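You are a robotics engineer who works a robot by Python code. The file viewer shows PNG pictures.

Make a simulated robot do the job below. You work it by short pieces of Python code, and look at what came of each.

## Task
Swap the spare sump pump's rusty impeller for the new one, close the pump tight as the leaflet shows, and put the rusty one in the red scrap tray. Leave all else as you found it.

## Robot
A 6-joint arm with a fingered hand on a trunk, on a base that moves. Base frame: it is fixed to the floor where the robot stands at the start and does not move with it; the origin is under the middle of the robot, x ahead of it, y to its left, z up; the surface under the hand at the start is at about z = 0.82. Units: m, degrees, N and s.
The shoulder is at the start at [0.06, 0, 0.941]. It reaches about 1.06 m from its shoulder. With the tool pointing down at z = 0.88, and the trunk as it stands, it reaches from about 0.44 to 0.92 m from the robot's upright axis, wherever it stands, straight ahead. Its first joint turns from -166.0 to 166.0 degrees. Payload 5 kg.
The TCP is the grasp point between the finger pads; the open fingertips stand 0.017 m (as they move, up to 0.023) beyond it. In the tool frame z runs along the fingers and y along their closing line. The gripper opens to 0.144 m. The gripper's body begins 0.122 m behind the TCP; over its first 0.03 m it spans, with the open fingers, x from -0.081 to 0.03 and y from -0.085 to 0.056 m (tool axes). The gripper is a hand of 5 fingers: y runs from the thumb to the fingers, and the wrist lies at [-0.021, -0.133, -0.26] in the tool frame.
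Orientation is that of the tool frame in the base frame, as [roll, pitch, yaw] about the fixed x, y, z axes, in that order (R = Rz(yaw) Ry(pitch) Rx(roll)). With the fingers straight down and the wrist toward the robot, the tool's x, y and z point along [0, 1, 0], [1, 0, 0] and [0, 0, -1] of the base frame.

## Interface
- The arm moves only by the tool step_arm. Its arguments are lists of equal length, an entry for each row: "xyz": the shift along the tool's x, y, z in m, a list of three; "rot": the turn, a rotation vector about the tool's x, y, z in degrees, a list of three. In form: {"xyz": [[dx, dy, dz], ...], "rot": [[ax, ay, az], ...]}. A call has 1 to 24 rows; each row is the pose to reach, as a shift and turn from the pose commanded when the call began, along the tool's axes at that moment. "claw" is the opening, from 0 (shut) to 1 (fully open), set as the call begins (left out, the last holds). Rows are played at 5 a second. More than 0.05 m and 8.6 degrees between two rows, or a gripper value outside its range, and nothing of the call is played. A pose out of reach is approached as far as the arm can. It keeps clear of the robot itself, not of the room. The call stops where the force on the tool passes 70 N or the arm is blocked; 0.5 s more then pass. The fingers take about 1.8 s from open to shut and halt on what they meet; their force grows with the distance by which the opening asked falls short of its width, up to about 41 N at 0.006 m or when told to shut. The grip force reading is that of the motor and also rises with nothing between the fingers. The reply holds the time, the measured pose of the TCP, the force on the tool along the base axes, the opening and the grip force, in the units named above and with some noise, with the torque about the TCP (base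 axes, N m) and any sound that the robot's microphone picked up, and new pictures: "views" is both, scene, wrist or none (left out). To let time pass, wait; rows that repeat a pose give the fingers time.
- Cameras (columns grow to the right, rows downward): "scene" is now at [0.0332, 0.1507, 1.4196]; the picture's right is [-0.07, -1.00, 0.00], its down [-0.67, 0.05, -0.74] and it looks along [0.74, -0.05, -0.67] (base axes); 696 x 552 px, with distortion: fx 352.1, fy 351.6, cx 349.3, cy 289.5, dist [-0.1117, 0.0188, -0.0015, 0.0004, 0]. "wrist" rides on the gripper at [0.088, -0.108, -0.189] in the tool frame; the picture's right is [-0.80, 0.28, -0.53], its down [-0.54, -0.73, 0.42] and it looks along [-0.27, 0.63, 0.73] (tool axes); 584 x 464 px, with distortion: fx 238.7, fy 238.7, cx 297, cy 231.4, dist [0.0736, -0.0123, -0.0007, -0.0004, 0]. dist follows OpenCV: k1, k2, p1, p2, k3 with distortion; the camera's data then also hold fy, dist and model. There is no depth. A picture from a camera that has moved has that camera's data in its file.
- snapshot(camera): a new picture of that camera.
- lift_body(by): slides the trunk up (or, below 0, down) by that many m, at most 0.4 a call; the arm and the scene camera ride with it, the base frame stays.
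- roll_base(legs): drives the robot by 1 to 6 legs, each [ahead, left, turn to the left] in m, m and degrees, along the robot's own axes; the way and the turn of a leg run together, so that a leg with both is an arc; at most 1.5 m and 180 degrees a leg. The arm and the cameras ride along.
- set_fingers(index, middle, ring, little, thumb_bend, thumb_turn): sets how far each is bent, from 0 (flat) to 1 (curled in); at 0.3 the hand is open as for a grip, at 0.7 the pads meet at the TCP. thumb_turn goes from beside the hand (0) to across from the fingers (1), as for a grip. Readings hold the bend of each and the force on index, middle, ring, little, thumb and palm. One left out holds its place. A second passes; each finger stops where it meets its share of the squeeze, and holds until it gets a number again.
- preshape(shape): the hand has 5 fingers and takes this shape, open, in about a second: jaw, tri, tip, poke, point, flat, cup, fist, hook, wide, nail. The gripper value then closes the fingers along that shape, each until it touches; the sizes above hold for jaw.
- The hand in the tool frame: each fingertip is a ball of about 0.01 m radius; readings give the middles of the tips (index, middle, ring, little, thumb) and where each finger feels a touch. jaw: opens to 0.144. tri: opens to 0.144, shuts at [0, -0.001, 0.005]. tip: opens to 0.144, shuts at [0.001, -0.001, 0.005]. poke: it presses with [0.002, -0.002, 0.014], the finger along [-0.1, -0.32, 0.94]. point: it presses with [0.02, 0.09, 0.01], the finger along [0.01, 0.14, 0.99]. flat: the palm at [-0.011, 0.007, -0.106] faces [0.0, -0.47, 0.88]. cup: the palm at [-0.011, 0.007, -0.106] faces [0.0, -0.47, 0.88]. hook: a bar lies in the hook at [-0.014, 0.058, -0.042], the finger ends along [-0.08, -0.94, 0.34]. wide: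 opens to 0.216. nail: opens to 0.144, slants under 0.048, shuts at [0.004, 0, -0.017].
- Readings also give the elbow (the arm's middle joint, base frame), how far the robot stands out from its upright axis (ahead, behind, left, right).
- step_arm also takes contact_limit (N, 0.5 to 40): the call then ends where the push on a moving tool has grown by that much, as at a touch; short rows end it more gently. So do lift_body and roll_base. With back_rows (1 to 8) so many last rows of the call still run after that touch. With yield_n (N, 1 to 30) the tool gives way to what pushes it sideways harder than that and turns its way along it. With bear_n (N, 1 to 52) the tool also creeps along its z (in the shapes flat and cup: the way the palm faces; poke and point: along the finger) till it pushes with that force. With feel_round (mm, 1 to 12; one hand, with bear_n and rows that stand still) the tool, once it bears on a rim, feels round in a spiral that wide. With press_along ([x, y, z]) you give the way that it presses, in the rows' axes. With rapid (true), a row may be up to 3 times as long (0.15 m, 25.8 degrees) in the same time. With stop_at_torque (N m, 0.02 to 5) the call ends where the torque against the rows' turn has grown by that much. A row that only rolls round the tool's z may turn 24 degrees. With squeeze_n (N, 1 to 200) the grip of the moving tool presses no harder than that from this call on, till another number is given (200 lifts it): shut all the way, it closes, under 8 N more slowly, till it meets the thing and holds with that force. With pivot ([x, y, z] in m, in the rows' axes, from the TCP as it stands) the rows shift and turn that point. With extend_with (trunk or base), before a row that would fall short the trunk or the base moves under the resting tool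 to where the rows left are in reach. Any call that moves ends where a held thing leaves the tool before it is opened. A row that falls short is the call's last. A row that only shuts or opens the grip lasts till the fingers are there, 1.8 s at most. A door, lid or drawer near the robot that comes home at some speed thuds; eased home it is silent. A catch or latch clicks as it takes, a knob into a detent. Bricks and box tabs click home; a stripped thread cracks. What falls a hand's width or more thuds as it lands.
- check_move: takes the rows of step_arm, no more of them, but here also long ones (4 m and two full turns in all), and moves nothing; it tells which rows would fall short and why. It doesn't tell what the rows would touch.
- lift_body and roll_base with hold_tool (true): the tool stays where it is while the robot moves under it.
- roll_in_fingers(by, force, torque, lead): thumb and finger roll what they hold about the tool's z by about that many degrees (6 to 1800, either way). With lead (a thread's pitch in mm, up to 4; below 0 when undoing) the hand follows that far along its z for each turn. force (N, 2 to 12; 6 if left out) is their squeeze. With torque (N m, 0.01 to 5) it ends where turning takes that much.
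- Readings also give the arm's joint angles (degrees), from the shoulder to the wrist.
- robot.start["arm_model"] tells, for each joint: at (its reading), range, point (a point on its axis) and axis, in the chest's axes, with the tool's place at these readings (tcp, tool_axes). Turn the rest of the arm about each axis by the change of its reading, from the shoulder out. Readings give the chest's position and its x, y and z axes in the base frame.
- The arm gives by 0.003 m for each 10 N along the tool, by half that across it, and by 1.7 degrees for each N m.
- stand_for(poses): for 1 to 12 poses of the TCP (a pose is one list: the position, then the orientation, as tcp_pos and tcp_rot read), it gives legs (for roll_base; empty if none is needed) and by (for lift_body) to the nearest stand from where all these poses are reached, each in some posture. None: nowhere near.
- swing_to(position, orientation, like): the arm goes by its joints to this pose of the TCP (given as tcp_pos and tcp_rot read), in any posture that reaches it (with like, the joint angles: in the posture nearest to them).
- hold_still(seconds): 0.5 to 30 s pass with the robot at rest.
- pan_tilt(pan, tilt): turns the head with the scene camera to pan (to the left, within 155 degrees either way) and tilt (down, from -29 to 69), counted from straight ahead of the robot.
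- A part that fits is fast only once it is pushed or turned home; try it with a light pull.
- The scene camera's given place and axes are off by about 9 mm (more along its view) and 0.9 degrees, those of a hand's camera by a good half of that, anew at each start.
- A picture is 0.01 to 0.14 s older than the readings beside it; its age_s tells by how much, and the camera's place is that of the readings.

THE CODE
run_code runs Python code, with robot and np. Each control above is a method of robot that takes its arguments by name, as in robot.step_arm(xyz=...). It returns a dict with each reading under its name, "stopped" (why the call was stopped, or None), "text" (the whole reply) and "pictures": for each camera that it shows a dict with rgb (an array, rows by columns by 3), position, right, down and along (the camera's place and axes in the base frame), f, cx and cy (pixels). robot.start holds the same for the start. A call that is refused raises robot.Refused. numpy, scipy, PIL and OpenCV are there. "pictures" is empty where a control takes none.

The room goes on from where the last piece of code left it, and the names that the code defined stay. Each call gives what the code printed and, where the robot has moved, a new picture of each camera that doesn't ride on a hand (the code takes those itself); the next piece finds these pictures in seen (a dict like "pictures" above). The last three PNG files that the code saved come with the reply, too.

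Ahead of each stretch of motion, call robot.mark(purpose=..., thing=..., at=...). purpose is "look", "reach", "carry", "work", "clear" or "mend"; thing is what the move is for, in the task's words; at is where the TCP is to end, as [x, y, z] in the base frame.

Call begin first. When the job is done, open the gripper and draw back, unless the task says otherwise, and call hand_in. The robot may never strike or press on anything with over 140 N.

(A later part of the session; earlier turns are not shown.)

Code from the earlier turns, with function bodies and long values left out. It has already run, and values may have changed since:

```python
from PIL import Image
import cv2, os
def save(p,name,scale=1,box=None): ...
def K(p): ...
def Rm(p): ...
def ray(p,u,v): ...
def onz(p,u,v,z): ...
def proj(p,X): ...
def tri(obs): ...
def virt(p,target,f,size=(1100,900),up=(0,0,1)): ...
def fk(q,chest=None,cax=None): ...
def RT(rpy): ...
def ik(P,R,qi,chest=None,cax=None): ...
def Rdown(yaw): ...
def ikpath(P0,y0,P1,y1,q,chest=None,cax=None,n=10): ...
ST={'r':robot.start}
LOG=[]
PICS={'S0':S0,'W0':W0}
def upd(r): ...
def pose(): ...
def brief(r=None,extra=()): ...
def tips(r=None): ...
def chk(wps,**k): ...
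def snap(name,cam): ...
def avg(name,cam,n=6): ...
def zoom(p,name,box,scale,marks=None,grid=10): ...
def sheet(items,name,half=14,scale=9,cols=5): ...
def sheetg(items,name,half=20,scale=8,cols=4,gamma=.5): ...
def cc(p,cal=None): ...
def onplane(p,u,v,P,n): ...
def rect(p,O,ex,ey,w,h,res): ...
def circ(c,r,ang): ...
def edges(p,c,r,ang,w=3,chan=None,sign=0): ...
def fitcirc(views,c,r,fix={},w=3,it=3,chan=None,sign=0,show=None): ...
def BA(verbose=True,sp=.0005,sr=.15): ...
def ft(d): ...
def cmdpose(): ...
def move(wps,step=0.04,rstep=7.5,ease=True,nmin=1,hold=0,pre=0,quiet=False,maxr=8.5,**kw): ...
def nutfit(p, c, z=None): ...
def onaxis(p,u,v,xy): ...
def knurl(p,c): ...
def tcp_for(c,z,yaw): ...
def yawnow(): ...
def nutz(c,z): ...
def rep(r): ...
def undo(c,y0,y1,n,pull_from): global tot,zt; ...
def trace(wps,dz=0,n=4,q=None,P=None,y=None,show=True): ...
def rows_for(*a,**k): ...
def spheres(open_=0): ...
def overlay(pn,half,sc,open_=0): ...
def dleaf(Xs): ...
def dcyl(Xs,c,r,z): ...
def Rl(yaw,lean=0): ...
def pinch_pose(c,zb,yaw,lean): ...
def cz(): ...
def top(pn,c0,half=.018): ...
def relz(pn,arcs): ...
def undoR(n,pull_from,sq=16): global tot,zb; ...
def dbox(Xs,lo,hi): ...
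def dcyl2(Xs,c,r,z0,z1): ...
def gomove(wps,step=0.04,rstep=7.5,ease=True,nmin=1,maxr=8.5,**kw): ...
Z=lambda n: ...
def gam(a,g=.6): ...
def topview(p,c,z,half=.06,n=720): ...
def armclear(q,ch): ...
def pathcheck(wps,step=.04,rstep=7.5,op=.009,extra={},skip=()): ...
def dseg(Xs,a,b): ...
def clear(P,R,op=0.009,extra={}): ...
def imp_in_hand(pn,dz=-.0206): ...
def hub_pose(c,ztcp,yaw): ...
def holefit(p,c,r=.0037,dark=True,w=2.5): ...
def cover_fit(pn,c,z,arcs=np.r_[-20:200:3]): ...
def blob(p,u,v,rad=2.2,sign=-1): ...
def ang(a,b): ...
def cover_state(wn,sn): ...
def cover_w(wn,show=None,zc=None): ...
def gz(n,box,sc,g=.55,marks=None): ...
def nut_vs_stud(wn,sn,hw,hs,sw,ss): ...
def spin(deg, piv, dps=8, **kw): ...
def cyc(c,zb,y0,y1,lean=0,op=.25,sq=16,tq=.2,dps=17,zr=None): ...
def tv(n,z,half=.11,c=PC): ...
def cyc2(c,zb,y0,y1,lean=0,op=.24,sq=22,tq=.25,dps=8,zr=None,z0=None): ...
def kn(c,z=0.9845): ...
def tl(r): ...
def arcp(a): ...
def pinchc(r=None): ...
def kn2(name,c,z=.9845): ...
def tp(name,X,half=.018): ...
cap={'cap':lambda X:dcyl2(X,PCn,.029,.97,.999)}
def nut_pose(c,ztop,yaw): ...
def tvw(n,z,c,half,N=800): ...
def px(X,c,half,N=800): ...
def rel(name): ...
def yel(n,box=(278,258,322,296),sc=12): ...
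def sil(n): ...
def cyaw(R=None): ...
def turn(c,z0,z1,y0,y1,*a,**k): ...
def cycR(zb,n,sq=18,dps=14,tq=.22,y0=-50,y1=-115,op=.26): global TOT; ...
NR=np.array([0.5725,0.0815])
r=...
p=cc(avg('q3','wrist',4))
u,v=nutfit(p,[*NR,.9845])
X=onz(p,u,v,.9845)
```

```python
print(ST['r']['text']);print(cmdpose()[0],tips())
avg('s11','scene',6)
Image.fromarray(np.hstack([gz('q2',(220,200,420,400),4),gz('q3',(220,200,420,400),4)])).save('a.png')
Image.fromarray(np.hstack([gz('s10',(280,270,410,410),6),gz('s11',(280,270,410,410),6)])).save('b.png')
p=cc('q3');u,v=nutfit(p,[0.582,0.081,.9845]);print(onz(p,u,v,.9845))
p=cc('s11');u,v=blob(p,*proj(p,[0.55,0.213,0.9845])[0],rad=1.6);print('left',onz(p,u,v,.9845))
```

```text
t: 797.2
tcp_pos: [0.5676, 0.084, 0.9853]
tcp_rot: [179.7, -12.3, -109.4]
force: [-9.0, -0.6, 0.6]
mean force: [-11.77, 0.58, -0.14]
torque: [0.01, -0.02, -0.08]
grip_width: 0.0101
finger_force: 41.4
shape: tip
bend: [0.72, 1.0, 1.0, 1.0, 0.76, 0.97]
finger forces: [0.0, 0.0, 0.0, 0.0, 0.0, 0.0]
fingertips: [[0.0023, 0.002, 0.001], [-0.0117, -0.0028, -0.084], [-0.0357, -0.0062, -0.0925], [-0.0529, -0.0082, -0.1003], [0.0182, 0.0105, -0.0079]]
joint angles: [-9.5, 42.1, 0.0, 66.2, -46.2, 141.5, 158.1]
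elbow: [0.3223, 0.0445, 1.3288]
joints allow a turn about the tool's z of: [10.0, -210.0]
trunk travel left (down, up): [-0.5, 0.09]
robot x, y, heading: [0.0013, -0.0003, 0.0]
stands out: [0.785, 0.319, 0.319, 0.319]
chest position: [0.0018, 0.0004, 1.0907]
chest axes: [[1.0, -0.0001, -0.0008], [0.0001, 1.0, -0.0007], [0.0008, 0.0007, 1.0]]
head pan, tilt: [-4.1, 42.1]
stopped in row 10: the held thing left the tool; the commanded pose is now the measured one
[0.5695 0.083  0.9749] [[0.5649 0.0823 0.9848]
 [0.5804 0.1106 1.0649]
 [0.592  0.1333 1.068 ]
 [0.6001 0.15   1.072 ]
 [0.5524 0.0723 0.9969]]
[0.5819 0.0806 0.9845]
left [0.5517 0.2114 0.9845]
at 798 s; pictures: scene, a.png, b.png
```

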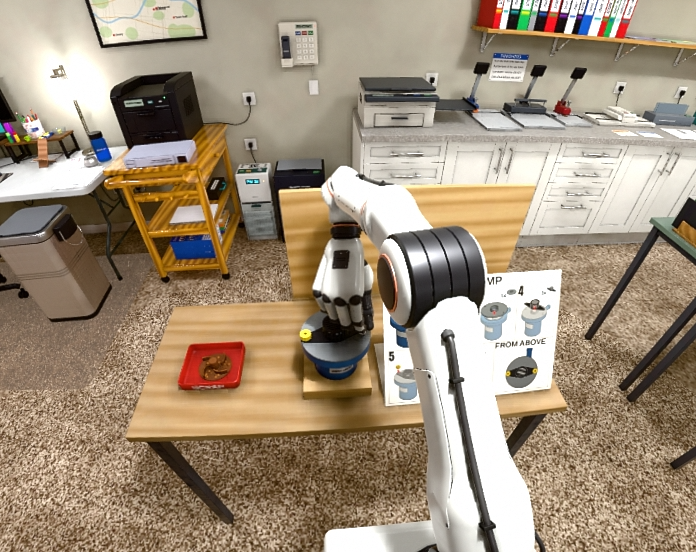

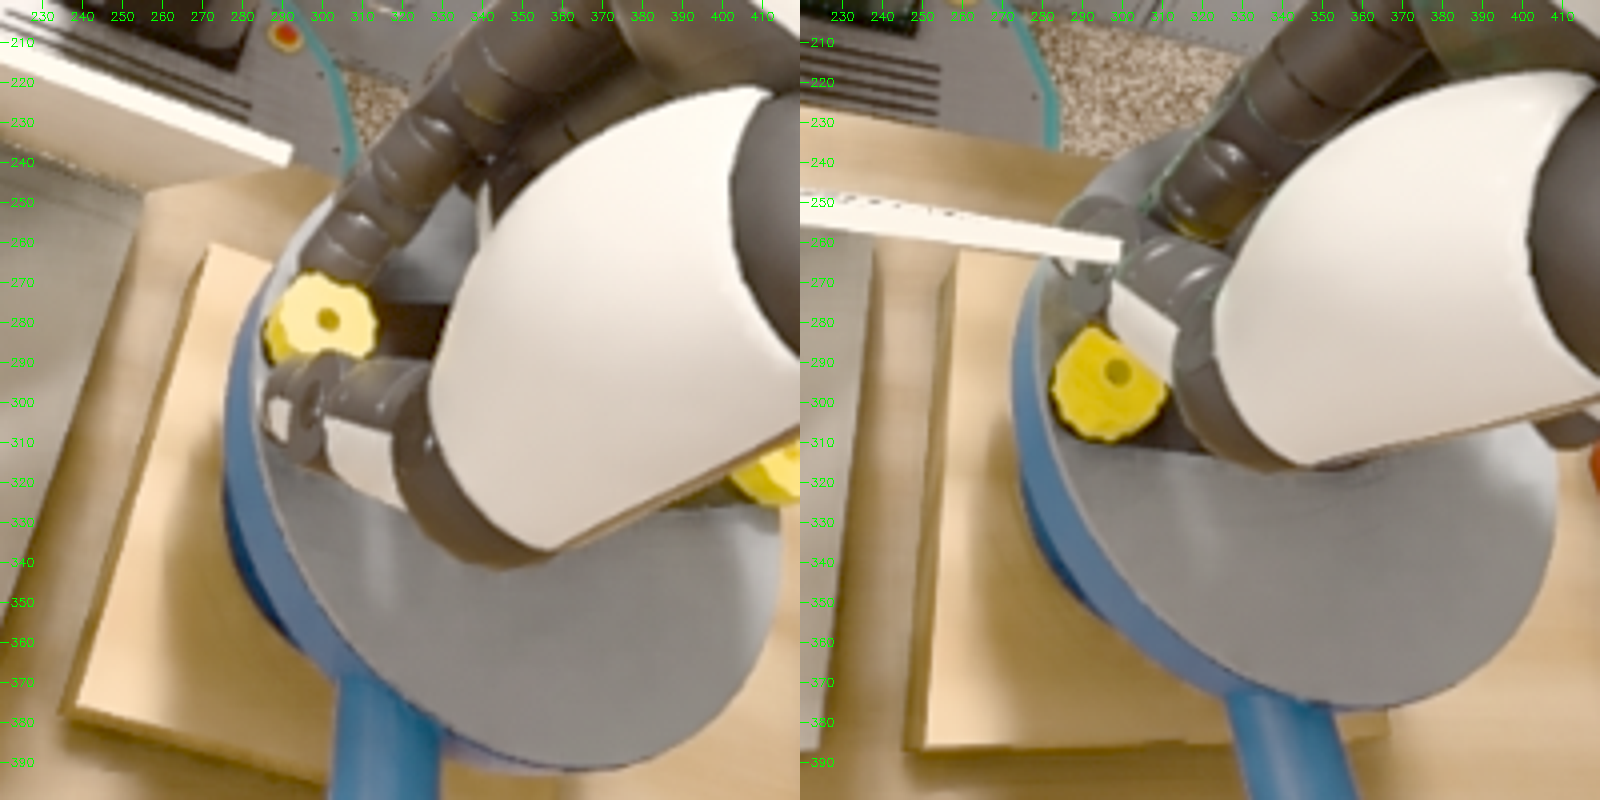

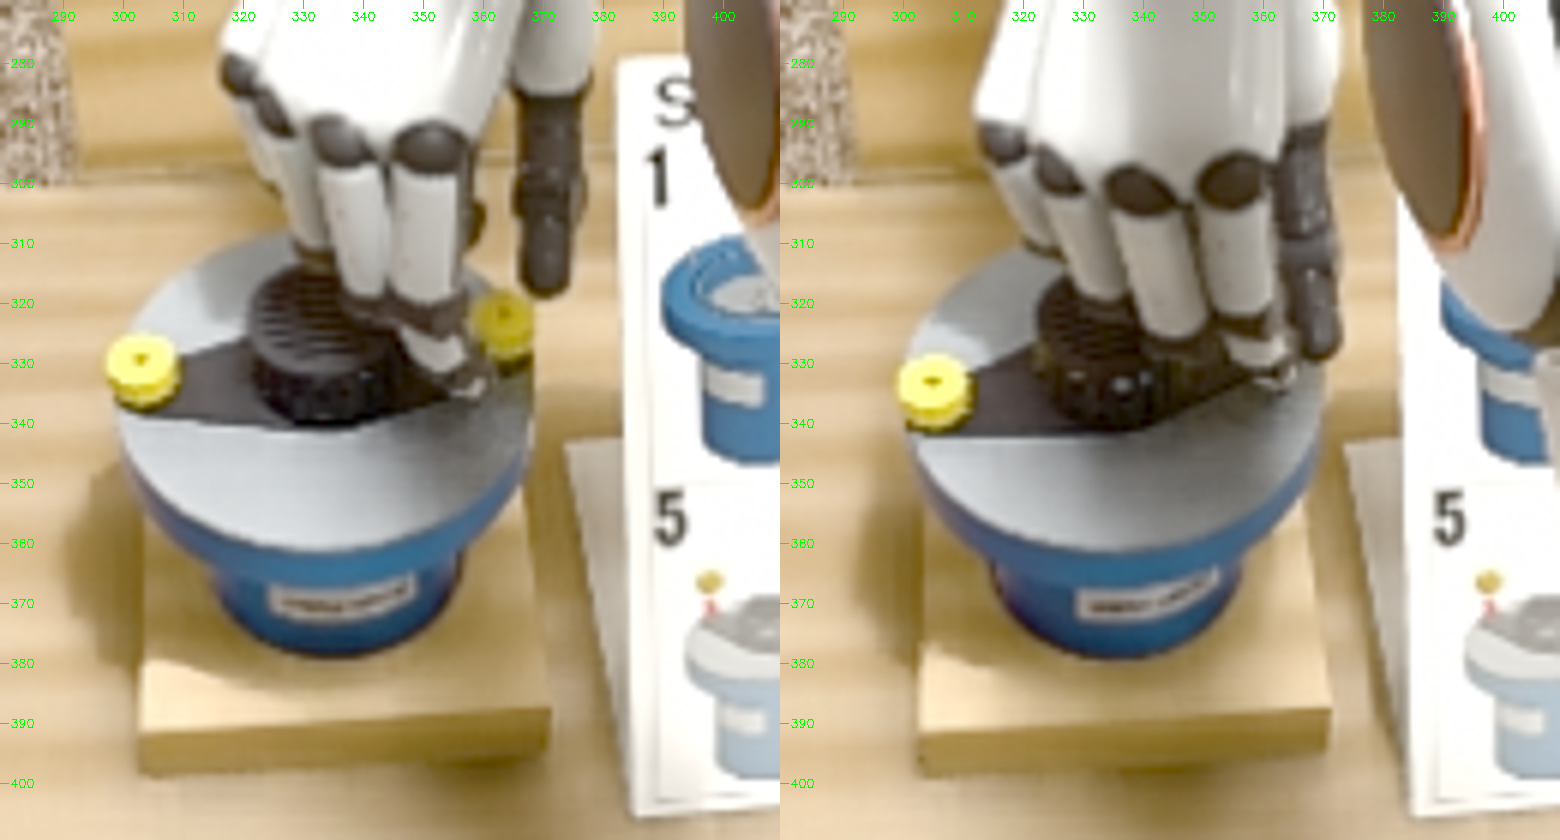

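```python
s=robot.snapshot(camera='wrist');print([k for k in s.keys()])
if 'tcp_pos' in s: upd(s)
else: upd(robot.hold_still(seconds=0.5))
print(ST['r']['text']);print(cmdpose()[0],cyaw(),tips())
avg('q4','wrist',4);Image.fromarray(gz('q4',(220,200,420,400),4)).save('a.png')
```

```text
['stopped', 'text', 'taken', 'pictures']
t: 798.1
tcp_pos: [0.5692, 0.0814, 0.9857]
tcp_rot: [179.8, -12.4, -109.4]
force: [-3.4, -4.5, 2.5]
mean force: [-6.98, -5.7, 4.41]
torque: [-0.02, 0.03, -0.05]
grip_width: 0.004
finger_force: 0.1
shape: tip
bend: [0.7, 0.95, 0.97, 0.98, 0.77, 0.98]
finger forces: [0.0, 0.1, 0.1, 0.0, 0.0, 0.0]
fingertips: [[0.0015, 0.0101, 0.0048], [-0.013, -0.0052, -0.0724], [-0.0347, -0.0099, -0.0829], [-0.0508, -0.0112, -0.0924], [0.0141, 0.0053, -0.0015]]
joint angles: [-9.3, 42.1, 0.0, 66.1, -46.5, 141.6, 158.0]
elbow: [0.3245, 0.0428, 1.3264]
trunk travel left (down, up): [-0.5, 0.09]
robot x, y, heading: [0.0013, -0.0004, 0.0]
stands out: [0.786, 0.319, 0.319, 0.319]
chest position: [0.0023, 0.0, 1.0906]
chest axes: [[1.0, 0.0, -0.0011], [0.0, 1.0, -0.0004], [0.0011, 0.0004, 1.0]]
head pan, tilt: [-4.1, 42.1]
[0.5693 0.0844 0.9851] -109.31115017669788 [[0.5588 0.0824 0.9814]
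 [0.5837 0.1062 1.0536]
 [0.596  0.1268 1.0592]
 [0.6031 0.1431 1.065 ]
 [0.5597 0.0705 0.9902]]
at 798 s; pictures: scene, a.png
```

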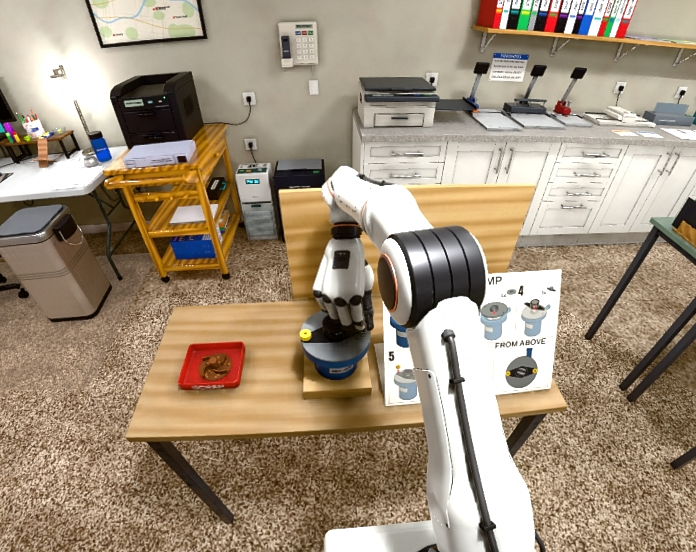

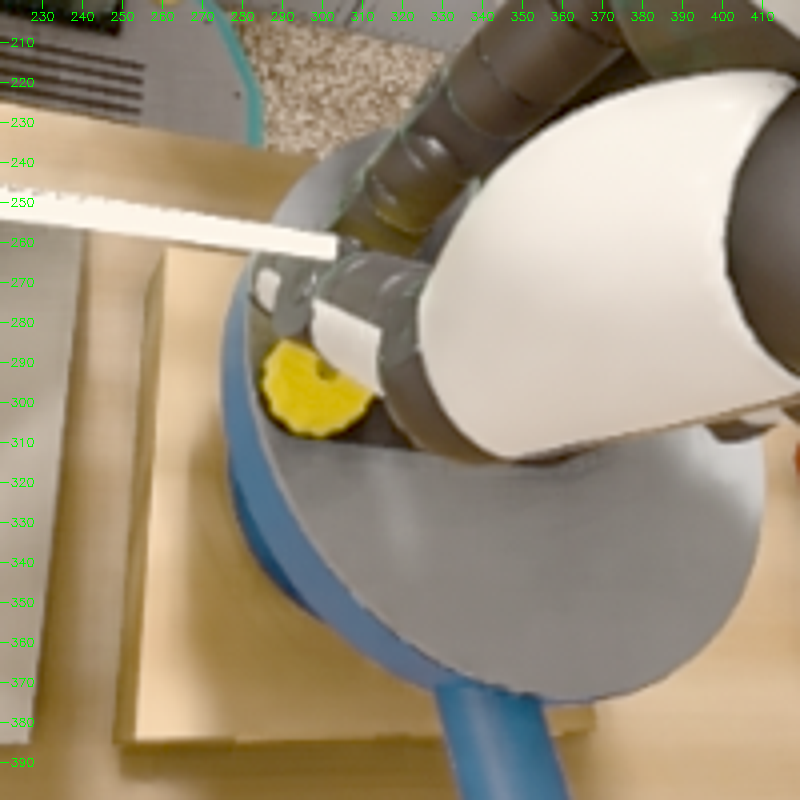

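```python
ims=[]
for n,c in (('k0',[.5608,.215]),('k1',[.5501,.2149]),('k2',[.555,.2155]),('k3',[.5636,.2149]),('k4',[.5625,.2154]),('k5',[.5643,.2173]),('k6',[.5648,.2167]),('n3',[.5629,.2162]),('n4',[.5633,.216]),('q0',[.5613,.2171])):
    p=cc(n);u,v=blob(p,*proj(p,[*c,.9845])[0],rad=2.8);X=onz(p,u,v,.9845);print(n,X,knurl(p,X)[12]);ims.append(cv2.resize(tp(n,X),(360,360)))
Image.fromarray(np.vstack([np.hstack(ims[:5]),np.hstack(ims[5:])])).save('a.png')
P,R=cmdpose()
wps=[(P+[-0.002,0,0.015],R),(np.array([0.57,0.10,1.035]),Rl(-100,12))]
pathcheck(wps,step=.012,extra=cap,op=.02)
```

```text
k0 [0.5608 0.2149 0.9845] (np.float64(2.4), np.float64(8.5))
k1 [0.5501 0.2149 0.9845] (np.float64(2.5), np.float64(16.4))
k2 [0.5548 0.2153 0.9845] (np.float64(0.9), np.float64(2.0))
k3 [0.5636 0.2149 0.9845] (np.float64(0.8), np.float64(1.1))
k4 [0.5625 0.2154 0.9845] (np.float64(0.2), np.float64(21.9))
k5 [0.5643 0.2172 0.9845] (np.float64(0.5), np.float64(26.3))
k6 [0.5648 0.2167 0.9845] (np.float64(1.7), np.float64(23.9))
n3 [0.563  0.2161 0.9845] (np.float64(4.0), np.float64(22.9))
n4 [0.5635 0.2158 0.9845] (np.float64(3.1), np.float64(23.2))
q0 [0.5613 0.2171 0.9845] (np.float64(2.2), np.float64(24.0))
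[0.568 0.084 0.99 ] [-10.  42.   0.  66. -47. 142. 158.] head 0.01 leaf 0.013 arm (0.054, 0.1)
[0.567 0.084 1.001] [-10.  41.   0.  66. -48. 144. 156.] leaf 0.012 leaf 0.012 arm (0.059, 0.105)
[0.567 0.086 1.011] [-11.  41.   0.  65. -52. 147. 152.] leaf 0.019 leaf 0.019 arm (0.068, 0.112)
[0.568 0.09  1.021] [-11.  41.   0.  64. -56. 151. 148.] leaf 0.027 leaf 0.027 arm (0.079, 0.118)
[0.569 0.096 1.03 ] [-13.  41.   0.  62. -60. 155. 143.] cap 0.031 leaf 0.038 arm (0.091, 0.125)
[0.57  0.1   1.035] [-13.  41.   0.  61. -63. 157. 140.] cap 0.032 leaf 0.044 arm (0.097, 0.128)
at 798 s; pictures: scene, a.png
```

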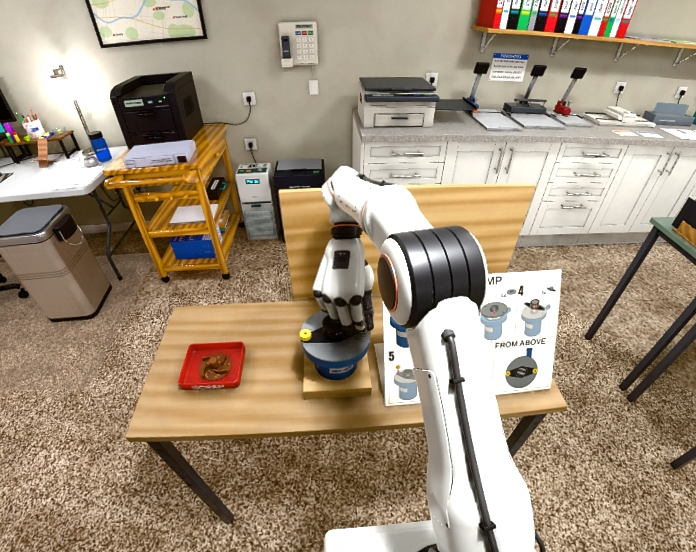

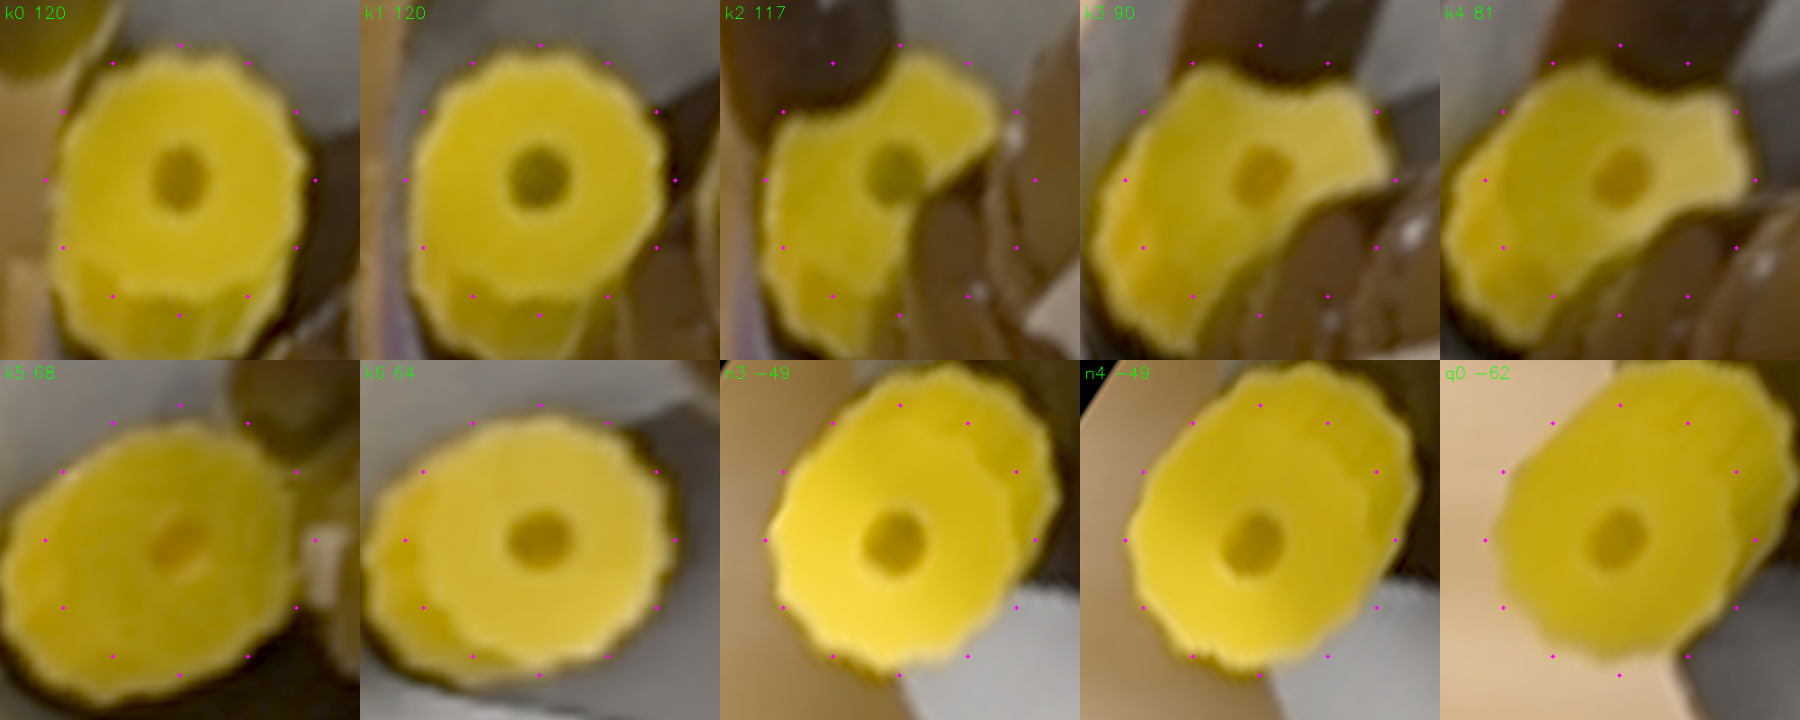

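```python
n=0
for i,r in enumerate(LOG):
    if 180<r['t']<318 and r['finger_force']>5:
        n+=1;t=[l for l in r['text'].split('\n') if l.startswith('touch')]
        print(n,r['t'],LOG[i-1]['tcp_rot'][2],'->',r['tcp_rot'][2],'z',r['tcp_pos'][2],'F',r['force'],'Tz',r['torque'][2],'sq',r['finger_force'],'x',r['fingertips'][0][0],r['fingertips'][4][0],t[0][7:] if t else '')
for i in (5,8): print(LOG[i]['text'][-900:])
```

```text
1 182.6 -113.8 -> -47.9 z 0.9878 F [-2.1, 2.8, 0.8] Tz -0.19 sq 19.5 x 0.0014 0.0035 [[0.0007, 0.0122, 0.0063], -, -, -, [-0.0009, -0.0166, 0.0098]]
2 189.3 -117.0 -> -48.2 z 0.9874 F [0.6, 0.3, 0.3] Tz -0.14 sq 14.3 x 0.0016 0.0022 [[0.001, 0.0119, 0.0055], -, -, -, [-0.0001, -0.0163, 0.0076]]
3 194.6 -117.3 -> -48.0 z 0.9859 F [0.1, -0.4, -0.3] Tz -0.08 sq 15.6 x 0.0003 0.0018 [[0.0005, 0.0093, 0.0061], -, -, -, [0.0013, -0.0156, 0.0057]]
4 200.0 -117.1 -> -47.8 z 0.9872 F [-1.1, 0.1, 0.4] Tz -0.06 sq 15.8 x 0.0016 0.0023 [[0.0016, 0.0095, 0.0061], -, -, -, [0.0011, -0.0161, 0.0075]]
5 205.3 -117.0 -> -47.7 z 0.9879 F [2.4, 1.2, -0.3] Tz -0.04 sq 15.4 x 0.0005 0.0028 [[0.0006, 0.0105, 0.0046], -, -, -, [0.0014, -0.0168, 0.0056]]
6 210.7 -117.2 -> -48.0 z 0.9876 F [0.6, -0.5, 0.1] Tz -0.1 sq 15.9 x 0.0008 0.0019 [[-0.0005, 0.0108, 0.0062], -, -, -, [0.0008, -0.0152, 0.0069]]
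7 216.1 -117.4 -> -48.1 z 0.9868 F [0.8, -0.3, -0.5] Tz -0.03 sq 15.9 x 0.0015 0.0021 [[0.0009, 0.0105, 0.0048], -, -, -, [0.0009, -0.0164, 0.0068]]
8 221.5 -117.1 -> -48.0 z 0.9868 F [-1.2, -1.7, 0.7] Tz -0.13 sq 16.0 x 0.0013 0.0025 [[-0.0002, 0.011, 0.0062], -, -, -, [0.0006, -0.0155, 0.0075]]
9 226.8 -117.4 -> -95.2 z 0.9854 F [-0.2, -0.6, -0.1] Tz -0.02 sq 40.1 x 0.0016 0.0008 [[-0.0003, 0.0112, 0.0053], -, -, -, [0.0021, -0.0142, 0.004]]
10 228.7 -95.2 -> -50.2 z 0.9849 F [1.5, -1.6, 1.0] Tz -0.02 sq 41.2 x 0.0016 0.0018 [[0.0015, 0.0103, 0.0051], -, -, -, [0.0021, -0.0133, 0.0053]]
11 233.8 -112.2 -> -97.3 z 0.9874 F [4.0, -0.2, 1.1] Tz -0.02 sq 41.9 x 0.0015 0.0015 [[0.0009, 0.0115, 0.0048], -, -, -, [0.0012, -0.0128, 0.0041]]
12 235.0 -97.3 -> -48.0 z 0.9867 F [1.0, 1.7, 2.0] Tz -0.07 sq 40.6 x 0.0015 0.0032 [[0.0009, 0.0102, 0.0052], -, -, -, [0.0015, -0.0141, 0.0047]]
13 240.6 -117.2 -> -48.1 z 0.9859 F [-2.1, 1.8, -0.5] Tz -0.17 sq 24.8 x 0.0096 0.0032 [[0.0077, 0.0093, 0.0061], -, -, -, [0.0009, -0.0171, 0.0083]]
14 246.0 -117.4 -> -48.3 z 0.9865 F [-1.4, -1.4, 0.0] Tz -0.03 sq 24.9 x 0.0005 0.0018 [[-0.0001, 0.0096, 0.006], -, -, -, [0.0028, -0.0138, 0.0047]]
15 251.9 -116.9 -> -48.0 z 0.9866 F [-2.6, -0.3, -0.1] Tz -0.14 sq 24.9 x 0.0014 0.003 [[0.0013, 0.0108, 0.0049], -, -, -, [0.0015, -0.0169, 0.0074]]
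16 257.5 -117.4 -> -48.0 z 0.9886 F [-0.9, -3.4, -0.2] Tz -0.03 sq 13.8 x 0.0009 0.0012 [[0.0015, 0.0101, 0.0058], -, -, -, [0.0019, -0.0142, 0.0039]]
17 263.1 -117.2 -> -47.9 z 0.9877 F [-2.2, -1.4, -0.6] Tz 0.01 sq 18.4 x 0.0008 0.0006 [[0.0004, 0.0111, 0.0049], -, -, -, [0.0024, -0.0135, 0.0039]]
18 268.6 -117.1 -> -47.8 z 0.9893 F [2.2, 0.0, 0.4] Tz -0.01 sq 17.8 x 0.0008 0.002 [[0.0005, 0.0099, 0.0061], -, -, -, [0.0033, -0.0139, 0.0054]]
19 274.1 -117.2 -> -47.8 z 0.9879 F [0.2, -1.5, -0.4] Tz 0.0 sq 18.7 x 0.0016 0.0012 [[0.0004, 0.0108, 0.0059], -, -, -, [0.0009, -0.0141, 0.0037]]
20 279.5 -114.0 -> -50.0 z 0.9898 F [3.0, -0.3, 0.4] Tz -0.03 sq 16.2 x 0.0011 0.0009 [[0.0004, 0.0097, 0.0051], -, -, -, [0.0035, -0.0147, 0.0039]]
21 284.7 -114.1 -> -50.0 z 0.9893 F [-1.7, -1.6, 0.0] Tz -0.05 sq 16.0 x 0.0021 0.0025 [[0.001, 0.0089, 0.0052], -, -, -, [0.0019, -0.0147, 0.0031]]
22 289.9 -114.0 -> -50.0 z 0.9894 F [-0.9, -1.5, 0.3] Tz 0.0 sq 8.7 x 0.0009 0.0006 [[0.0007, 0.009, 0.0062], -, -, -, [0.0028, -0.0155, 0.004]]
23 294.9 -114.0 -> -49.8 z 0.9898 F [-0.5, -1.1, -0.4] Tz -0.01 sq 15.6 x 0.0011 0.0015 [[0.0012, 0.0083, 0.0051], -, -, -, [0.0027, -0.0145, 0.0039]]
24 299.9 -114.4 -> -50.1 z 0.9892 F [-0.4, -2.1, -4.2] Tz -0.03 sq 16.1 x 0.0019 0.0004 [[0.0017, 0.0095, 0.0055], -, -, -, [0.0012, -0.0148, 0.0045]]
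25 305.8 -114.2 -> -50.0 z 0.9915 F [-0.2, -3.7, -6.4] Tz -0.09 sq 15.6 x 0.0008 0.0013 [[0.0006, 0.0087, 0.0051], -, -, -, [0.0018, -0.0139, 0.0039]]
26 311.1 -114.2 -> -50.1 z 0.9915 F [-0.3, -2.8, -5.0] Tz -0.02 sq 15.8 x 0.0004 0.0012 [[0.0004, 0.0091, 0.0054], -, -, -, [0.0011, -0.0154, 0.0046]]
27 316.7 -114.3 -> -50.0 z 0.9934 F [-0.9, -1.2, 0.8] Tz 0.0 sq 16.1 x 0.0009 0.0008 [[0.0002, 0.0093, 0.0053], -, -, -, [0.0026, -0.0145, 0.0039]]
0.2187, 0.9929]
tcp_rot: [-179.4, -0.4, -159.9]
force: [0.9, 1.4, 0.1]
torque: [0.01, -0.04, 0.0]
grip_width: 0.0181
finger_force: 7.3
shape: tip
bend: [0.65, 1.0, 1.0, 1.0, 0.64, 1.0]
finger forces: [6.8, 0.1, 0.1, 0.0, 6.0, 0.1]
fingertips: [[0.0017, 0.0183, 0.005], [-0.0122, -0.0023, -0.0834], [-0.0347, -0.006, -0.0928], [-0.0534, -0.0083, -0.0999], [-0.0001, -0.0222, 0.0042]]
touch: [[0.0034, 0.0111, 0.0059], -, -, -, [0.0023, -0.0133, 0.0062]]
joint angles: [-10.1, 22.7, 0.0, 72.3, -1.1, 112.5, -137.7]
elbow: [0.2282, 0.0298, 1.2504]
trunk travel left (down, up): [-0.35, 0.24]
robot x, y, heading: [0.0013, -0.0003, 0.0]
stands out: [0.704, 0.319, 0.319, 0.319]
chest position: [0.0015, 0.0015, 0.9405]
chest axes: [[1.0, 0.0, -0.0013], [0.0, 1.0, -0.0009], [0.0013, 0.0009, 1.0]]
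head pan, tilt: [-4.1, 42.1]
fingers rolled: -119.0
strokes: 5
stopped: the arm has no room for the strokes
t: 71.1
tcp_pos: [0.5664, 0.2152, 0.9885]
tcp_rot: [-179.5, -0.3, 139.3]
force: [-0.5, -0.3, 0.7]
mean force: [0.15, 0.43, -0.21]
torque: [0.02, 0.03, 0.04]
grip_width: 0.0475
finger_force: 0.1
shape: tip
bend: [0.56, 0.93, 0.95, 0.96, 0.57, 1.0]
finger forces: [0.0, 0.0, 0.0, 0.1, 0.0, 0.0]
fingertips: [[0.0004, 0.0341, 0.0052], [-0.0114, -0.0059, -0.0671], [-0.0347, -0.0096, -0.0781], [-0.0512, -0.0121, -0.0878], [-0.0003, -0.0353, 0.0036]]
joint angles: [-12.9, 0.2, 0.0, 101.5, 11.4, 59.5, -64.5]
elbow: [0.0996, 0.0079, 1.2954]
trunk travel left (down, up): [-0.35, 0.24]
robot x, y, heading: [0.0013, -0.0003, 0.0]
stands out: [0.657, 0.319, 0.319, 0.319]
chest position: [0.0007, 0.0013, 0.942]
chest axes: [[1.0, 0.0, -0.0007], [0.0, 1.0, -0.0008], [0.0007, 0.0008, 1.0]]
head pan, tilt: [-4.1, 42.1]
fingers rolled: -75.0
strokes: 2
at 798 s; pictures: none, as the robot has not moved
```

```python
P,R=cmdpose()
robot.mark(purpose='clear',thing='second thumb nut',at=[0.569,0.10,1.032])
wps=[(P+[-0.003,-0.002,0.008],R),(P+[-0.003,0,0.022],R),(np.array([0.569,0.102,1.033]),Rl(-88,12))]
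pathcheck(wps,step=.012,extra=cap,op=.012)
r=gomove(wps,step=.012,quiet=True);rep(r)
avg('q5','wrist',6);avg('s12','scene',6)
Image.fromarray(gz('q5',(200,200,450,450),4)).save('a.png')
```

```text
[0.567 0.083 0.99 ] [-10.  41.   0.  67. -46. 141. 158.] head 0.008 leaf 0.011 arm (0.053, 0.101)
[0.566 0.083 1.002] [-10.  41.   0.  66. -48. 144. 156.] leaf 0.011 leaf 0.011 arm (0.059, 0.106)
[0.566 0.086 1.012] [-11.  41.   0.  65. -52. 147. 151.] leaf 0.019 leaf 0.019 arm (0.069, 0.113)
[0.567 0.091 1.021] [-13.  40.   0.  64. -59. 151. 143.] cap 0.029 leaf 0.032 arm (0.082, 0.123)
[0.568 0.098 1.029] [-15.  40.   0.  64. -64. 154. 135.] cap 0.031 leaf 0.047 arm (0.096, 0.133)
[0.569 0.102 1.033] [-16.  39.   0.  64. -67. 155. 132.] cap 0.031 leaf 0.053 arm (0.103, 0.138)
800.0 None [0.5688, 0.102, 1.0347] -88.1 F [-0.6, -0.1, -0.8] Tz 0.04 w 0.0002 0.0 0.1
at 800 s; pictures: scene, a.png
```

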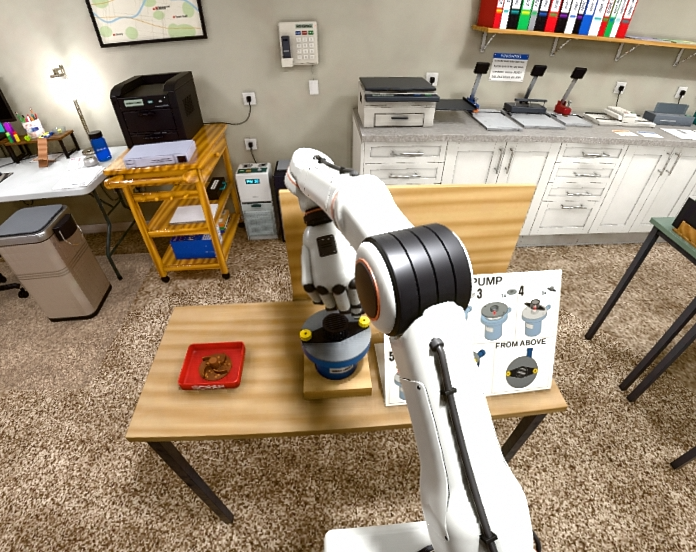

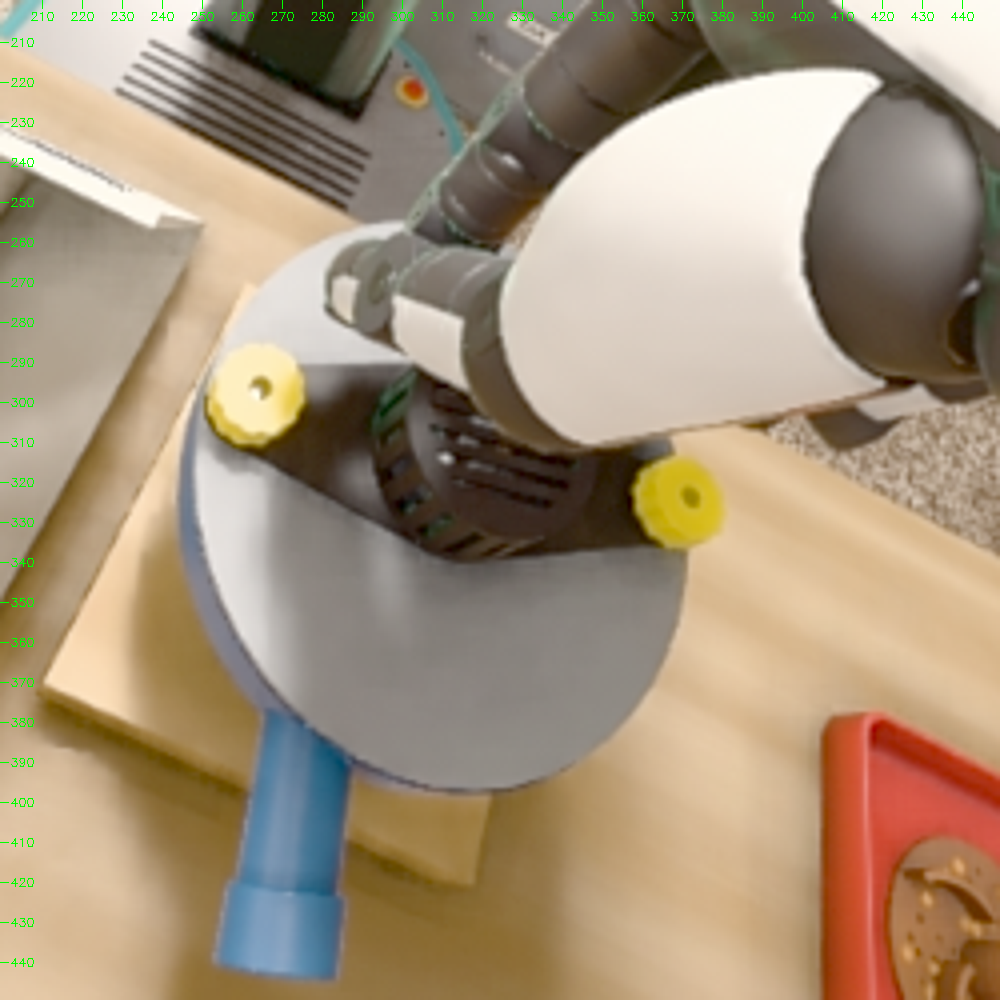

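```python
pw=cc('q5');ps=cc('s12');out=[]
for c,uv in (([.551,.2115],(372,323.5)),([.582,.0805],(264.6,296))):
    a=blob(pw,*uv,rad=2.4) if c[1]>.15 else uv
    b=blob(ps,*proj(ps,[*c,.9845])[0],rad=1.6)
    X,e=tri([(pw,*a),(ps,*b)]);print(X,e);out.append(X)
d=out[0]-out[1];print('angle',np.degrees(np.arctan2(-d[0],d[1])),'span',np.linalg.norm(d),'centre',(out[0]+out[1])/2)
X=onz(pw,264.6,296,.9845);print('right knurl',knurl(pw,X)[12]);X=onz(pw,*blob(pw,372,323.5,rad=2.4),.9845);print('left knurl',knurl(pw,X)[12])
wps=[(np.array([0.568,0.15,1.05]),Rl(-40,10)),(np.array([0.555,0.22,1.075]),Rl(10,3)),(np.array([0.50,0.30,1.13]),Rl(70,0))]
pathcheck(wps,step=.04,extra=cap,op=.07)
xyz,rot=rows_for(wps,.04,7.5);print(len(xyz),robot.check_move(xyz=xyz,rot=rot)['text'])
```

```text
[0.5519 0.2116 0.9845] [array([-0.1, -0.1]), array([-0.1, -0. ])]
[0.5815 0.079  0.985 ] [array([0.4, 0.3]), array([0.3, 0. ])]
angle 12.572121901949913 span 0.1357819845416634 centre [0.5667 0.1453 0.9848]
right knurl (np.float64(1.1), np.float64(4.1))
left knurl (np.float64(1.1), np.float64(1.6))
[0.569 0.105 1.034] [-17.  39.   0.  64. -69. 155. 129.] head 0.055 leaf 0.066 arm (0.108, 0.143)
[0.569 0.111 1.036] [-19.  38.   0.  65. -70. 153. 125.] head 0.055 leaf 0.078 arm (0.116, 0.154)
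[0.569 0.118 1.039] [-21.  37.   0.  67. -71. 150. 122.] head 0.057 leaf 0.081 arm (0.125, 0.166)
[0.569 0.125 1.041] [-23.  36.   0.  69. -72. 147. 119.] cap 0.057 leaf 0.077 arm (0.134, 0.18)
[0.568 0.133 1.044] [-25.  34.   0.  71. -72. 144. 116.] cap 0.058 leaf 0.073 arm (0.143, 0.195)
[0.568 0.141 1.047] [-27.  32.   0.  73. -72. 140. 114.] cap 0.062 leaf 0.068 arm (0.151, 0.211)
[0.568 0.149 1.05 ] [-28.  31.   0.  75. -71. 135. 112.] leaf 0.064 leaf 0.064 arm (0.159, 0.227)
[0.568 0.157 1.053] [-30.  29.   0.  77. -72. 132. 109.] leaf 0.061 leaf 0.061 arm (0.167, 0.239)
[0.567 0.167 1.056] [-31.  28.   0.  79. -72. 129. 105.] leaf 0.059 leaf 0.059 arm (0.176, 0.251)
[0.565 0.177 1.059] [-33.  26.   0.  80. -72. 126. 102.] cap 0.057 leaf 0.059 arm (0.184, 0.263)
[0.563 0.187 1.062] [-35.  25.   0.  82. -71. 122.  99.] cap 0.055 leaf 0.059 arm (0.193, 0.275)
[0.561 0.198 1.066] [-36.  23.   0.  84. -71. 119.  96.] cap 0.055 leaf 0.062 arm (0.202, 0.285)
[0.558 0.208 1.07 ] [-37.  21.   0.  85. -70. 115.  92.] cap 0.058 leaf 0.068 arm (0.21, 0.29)
[0.555 0.218 1.074] [-38.  19.   0.  87. -69. 111.  89.] cap 0.061 leaf 0.076 arm (0.218, 0.294)
[0.552 0.228 1.079] [-40.  17.   0.  89. -69. 107.  86.] cap 0.066 leaf 0.087 arm (0.227, 0.3)
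[0.548 0.238 1.084] [-41.  15.   0.  91. -68. 103.  83.] cap 0.072 leaf 0.1 arm (0.236, 0.307)
[0.543 0.248 1.09 ] [-42.  13.   0.  94. -68.  99.  80.] cap 0.078 leaf 0.116 arm (0.246, 0.314)
[0.536 0.257 1.097] [-43.  10.   0.  96. -67.  95.  77.] cap 0.085 leaf 0.133 arm (0.256, 0.322)
[0.529 0.267 1.103] [-44.   8.   0.  98. -66.  91.  73.] cap 0.096 leaf 0.152 arm (0.267, 0.33)
[0.522 0.276 1.11 ] [-45.   6.   0.  99. -64.  87.  69.] cap 0.108 leaf 0.171 arm (0.277, 0.339)
[0.513 0.286 1.118] [-46.   3.   0. 101. -63.  83.  65.] cap 0.123 leaf 0.192 arm (0.288, 0.348)
[0.505 0.295 1.126] [-47.   1.   0. 102. -61.  79.  60.] cap 0.139 leaf 0.213 arm (0.3, 0.357)
[0.5  0.3  1.13] [-47.   0.   0. 103. -59.  78.  57.] cap 0.148 leaf 0.224 arm (0.305, 0.362)
23 every row is in reach
fingertips at the last pose, as now bent (base frame): [[0.509, 0.298, 1.124], [0.493, 0.289, 1.213], [0.481, 0.268, 1.222], [0.475, 0.253, 1.23], [0.508, 0.311, 1.129]]
at 800 s; pictures: scene
```

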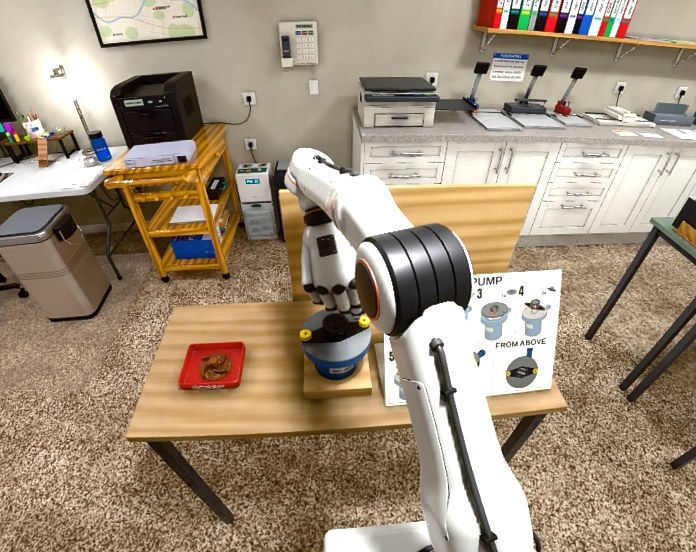

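```python
robot.mark(purpose='clear',thing='pump',at=[0.50,0.30,1.13])
r=gomove(wps,step=.04,claw=1,quiet=True);rep(r)
avg('f0','wrist',4);avg('f1','scene',8)
Image.fromarray(PICS['f0']['rgb']).resize((1168,928),Image.BICUBIC).save('a.png')
Image.fromarray(zoom(PICS['f1'],None,(160,260,580,440),4,grid=0)).save('b.png')
```

```text
805.0 None [0.5008, 0.2995, 1.1312] 70.0 F [-0.6, -0.3, -0.7] Tz -0.02 w 0.1441 0.0 0.1
at 805 s; pictures: scene, a.png, b.png
```

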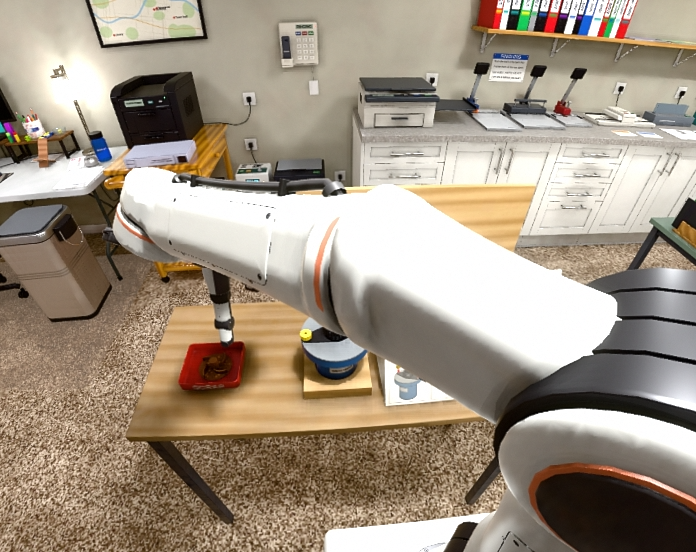

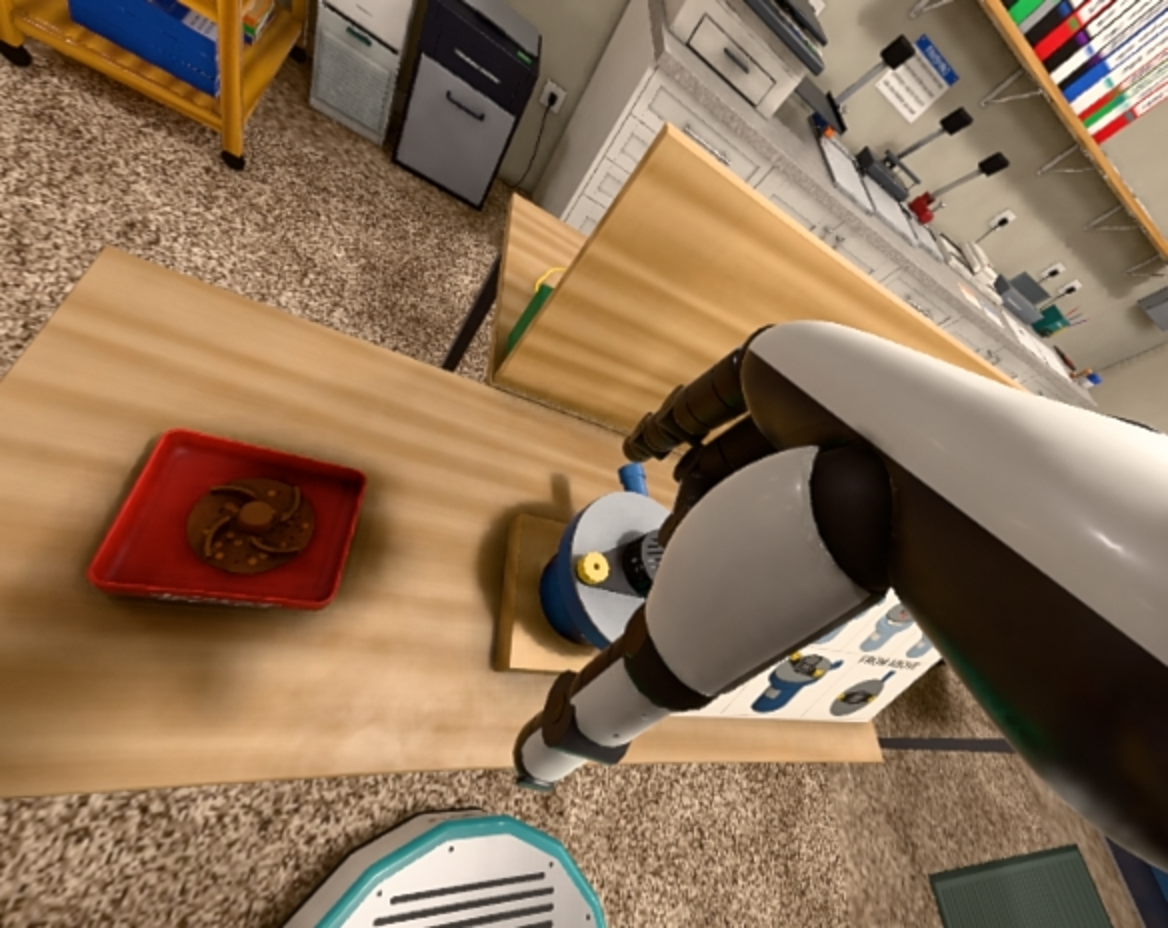

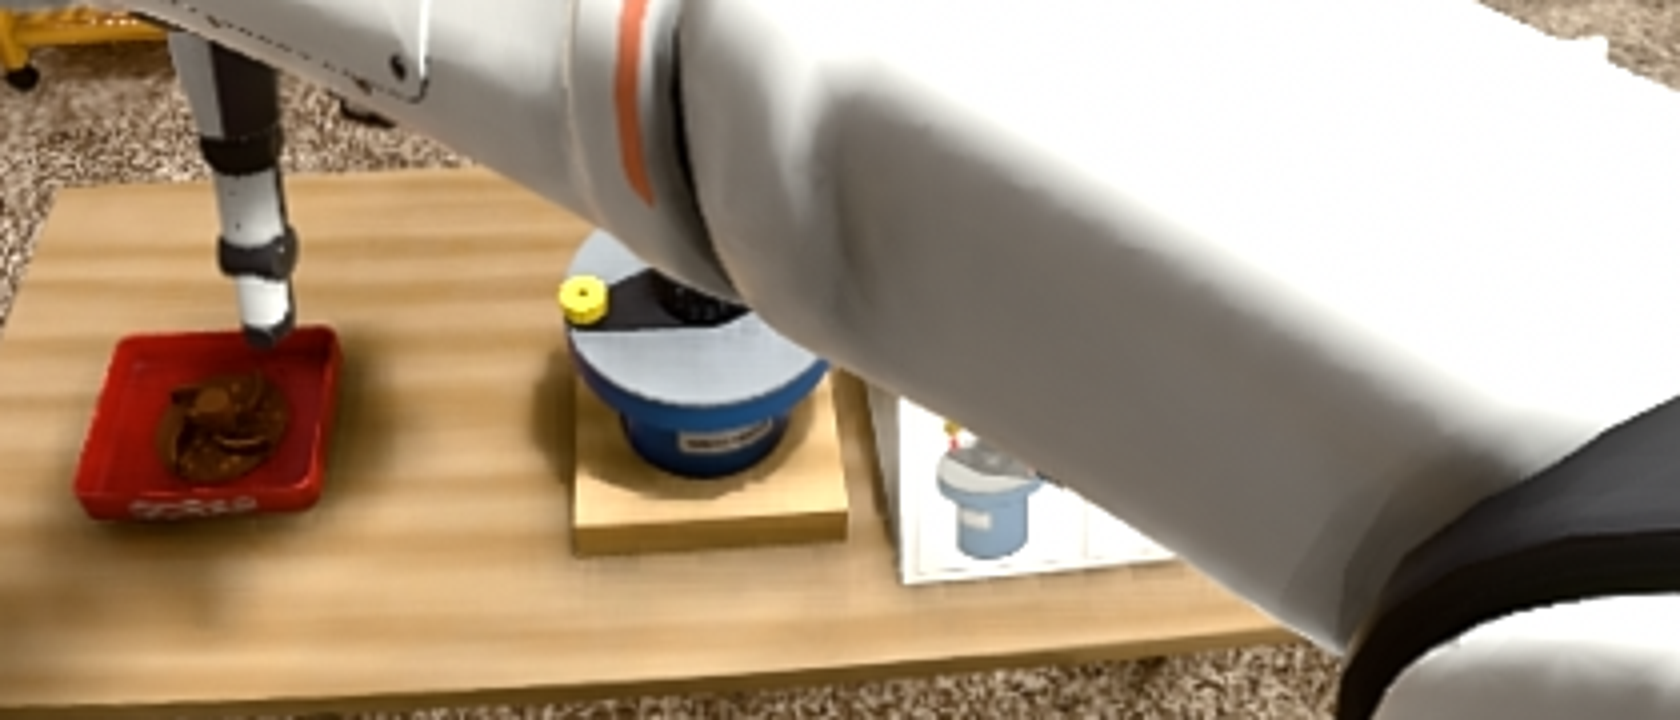

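Request:
hand_in()

```text
Handed in.
```

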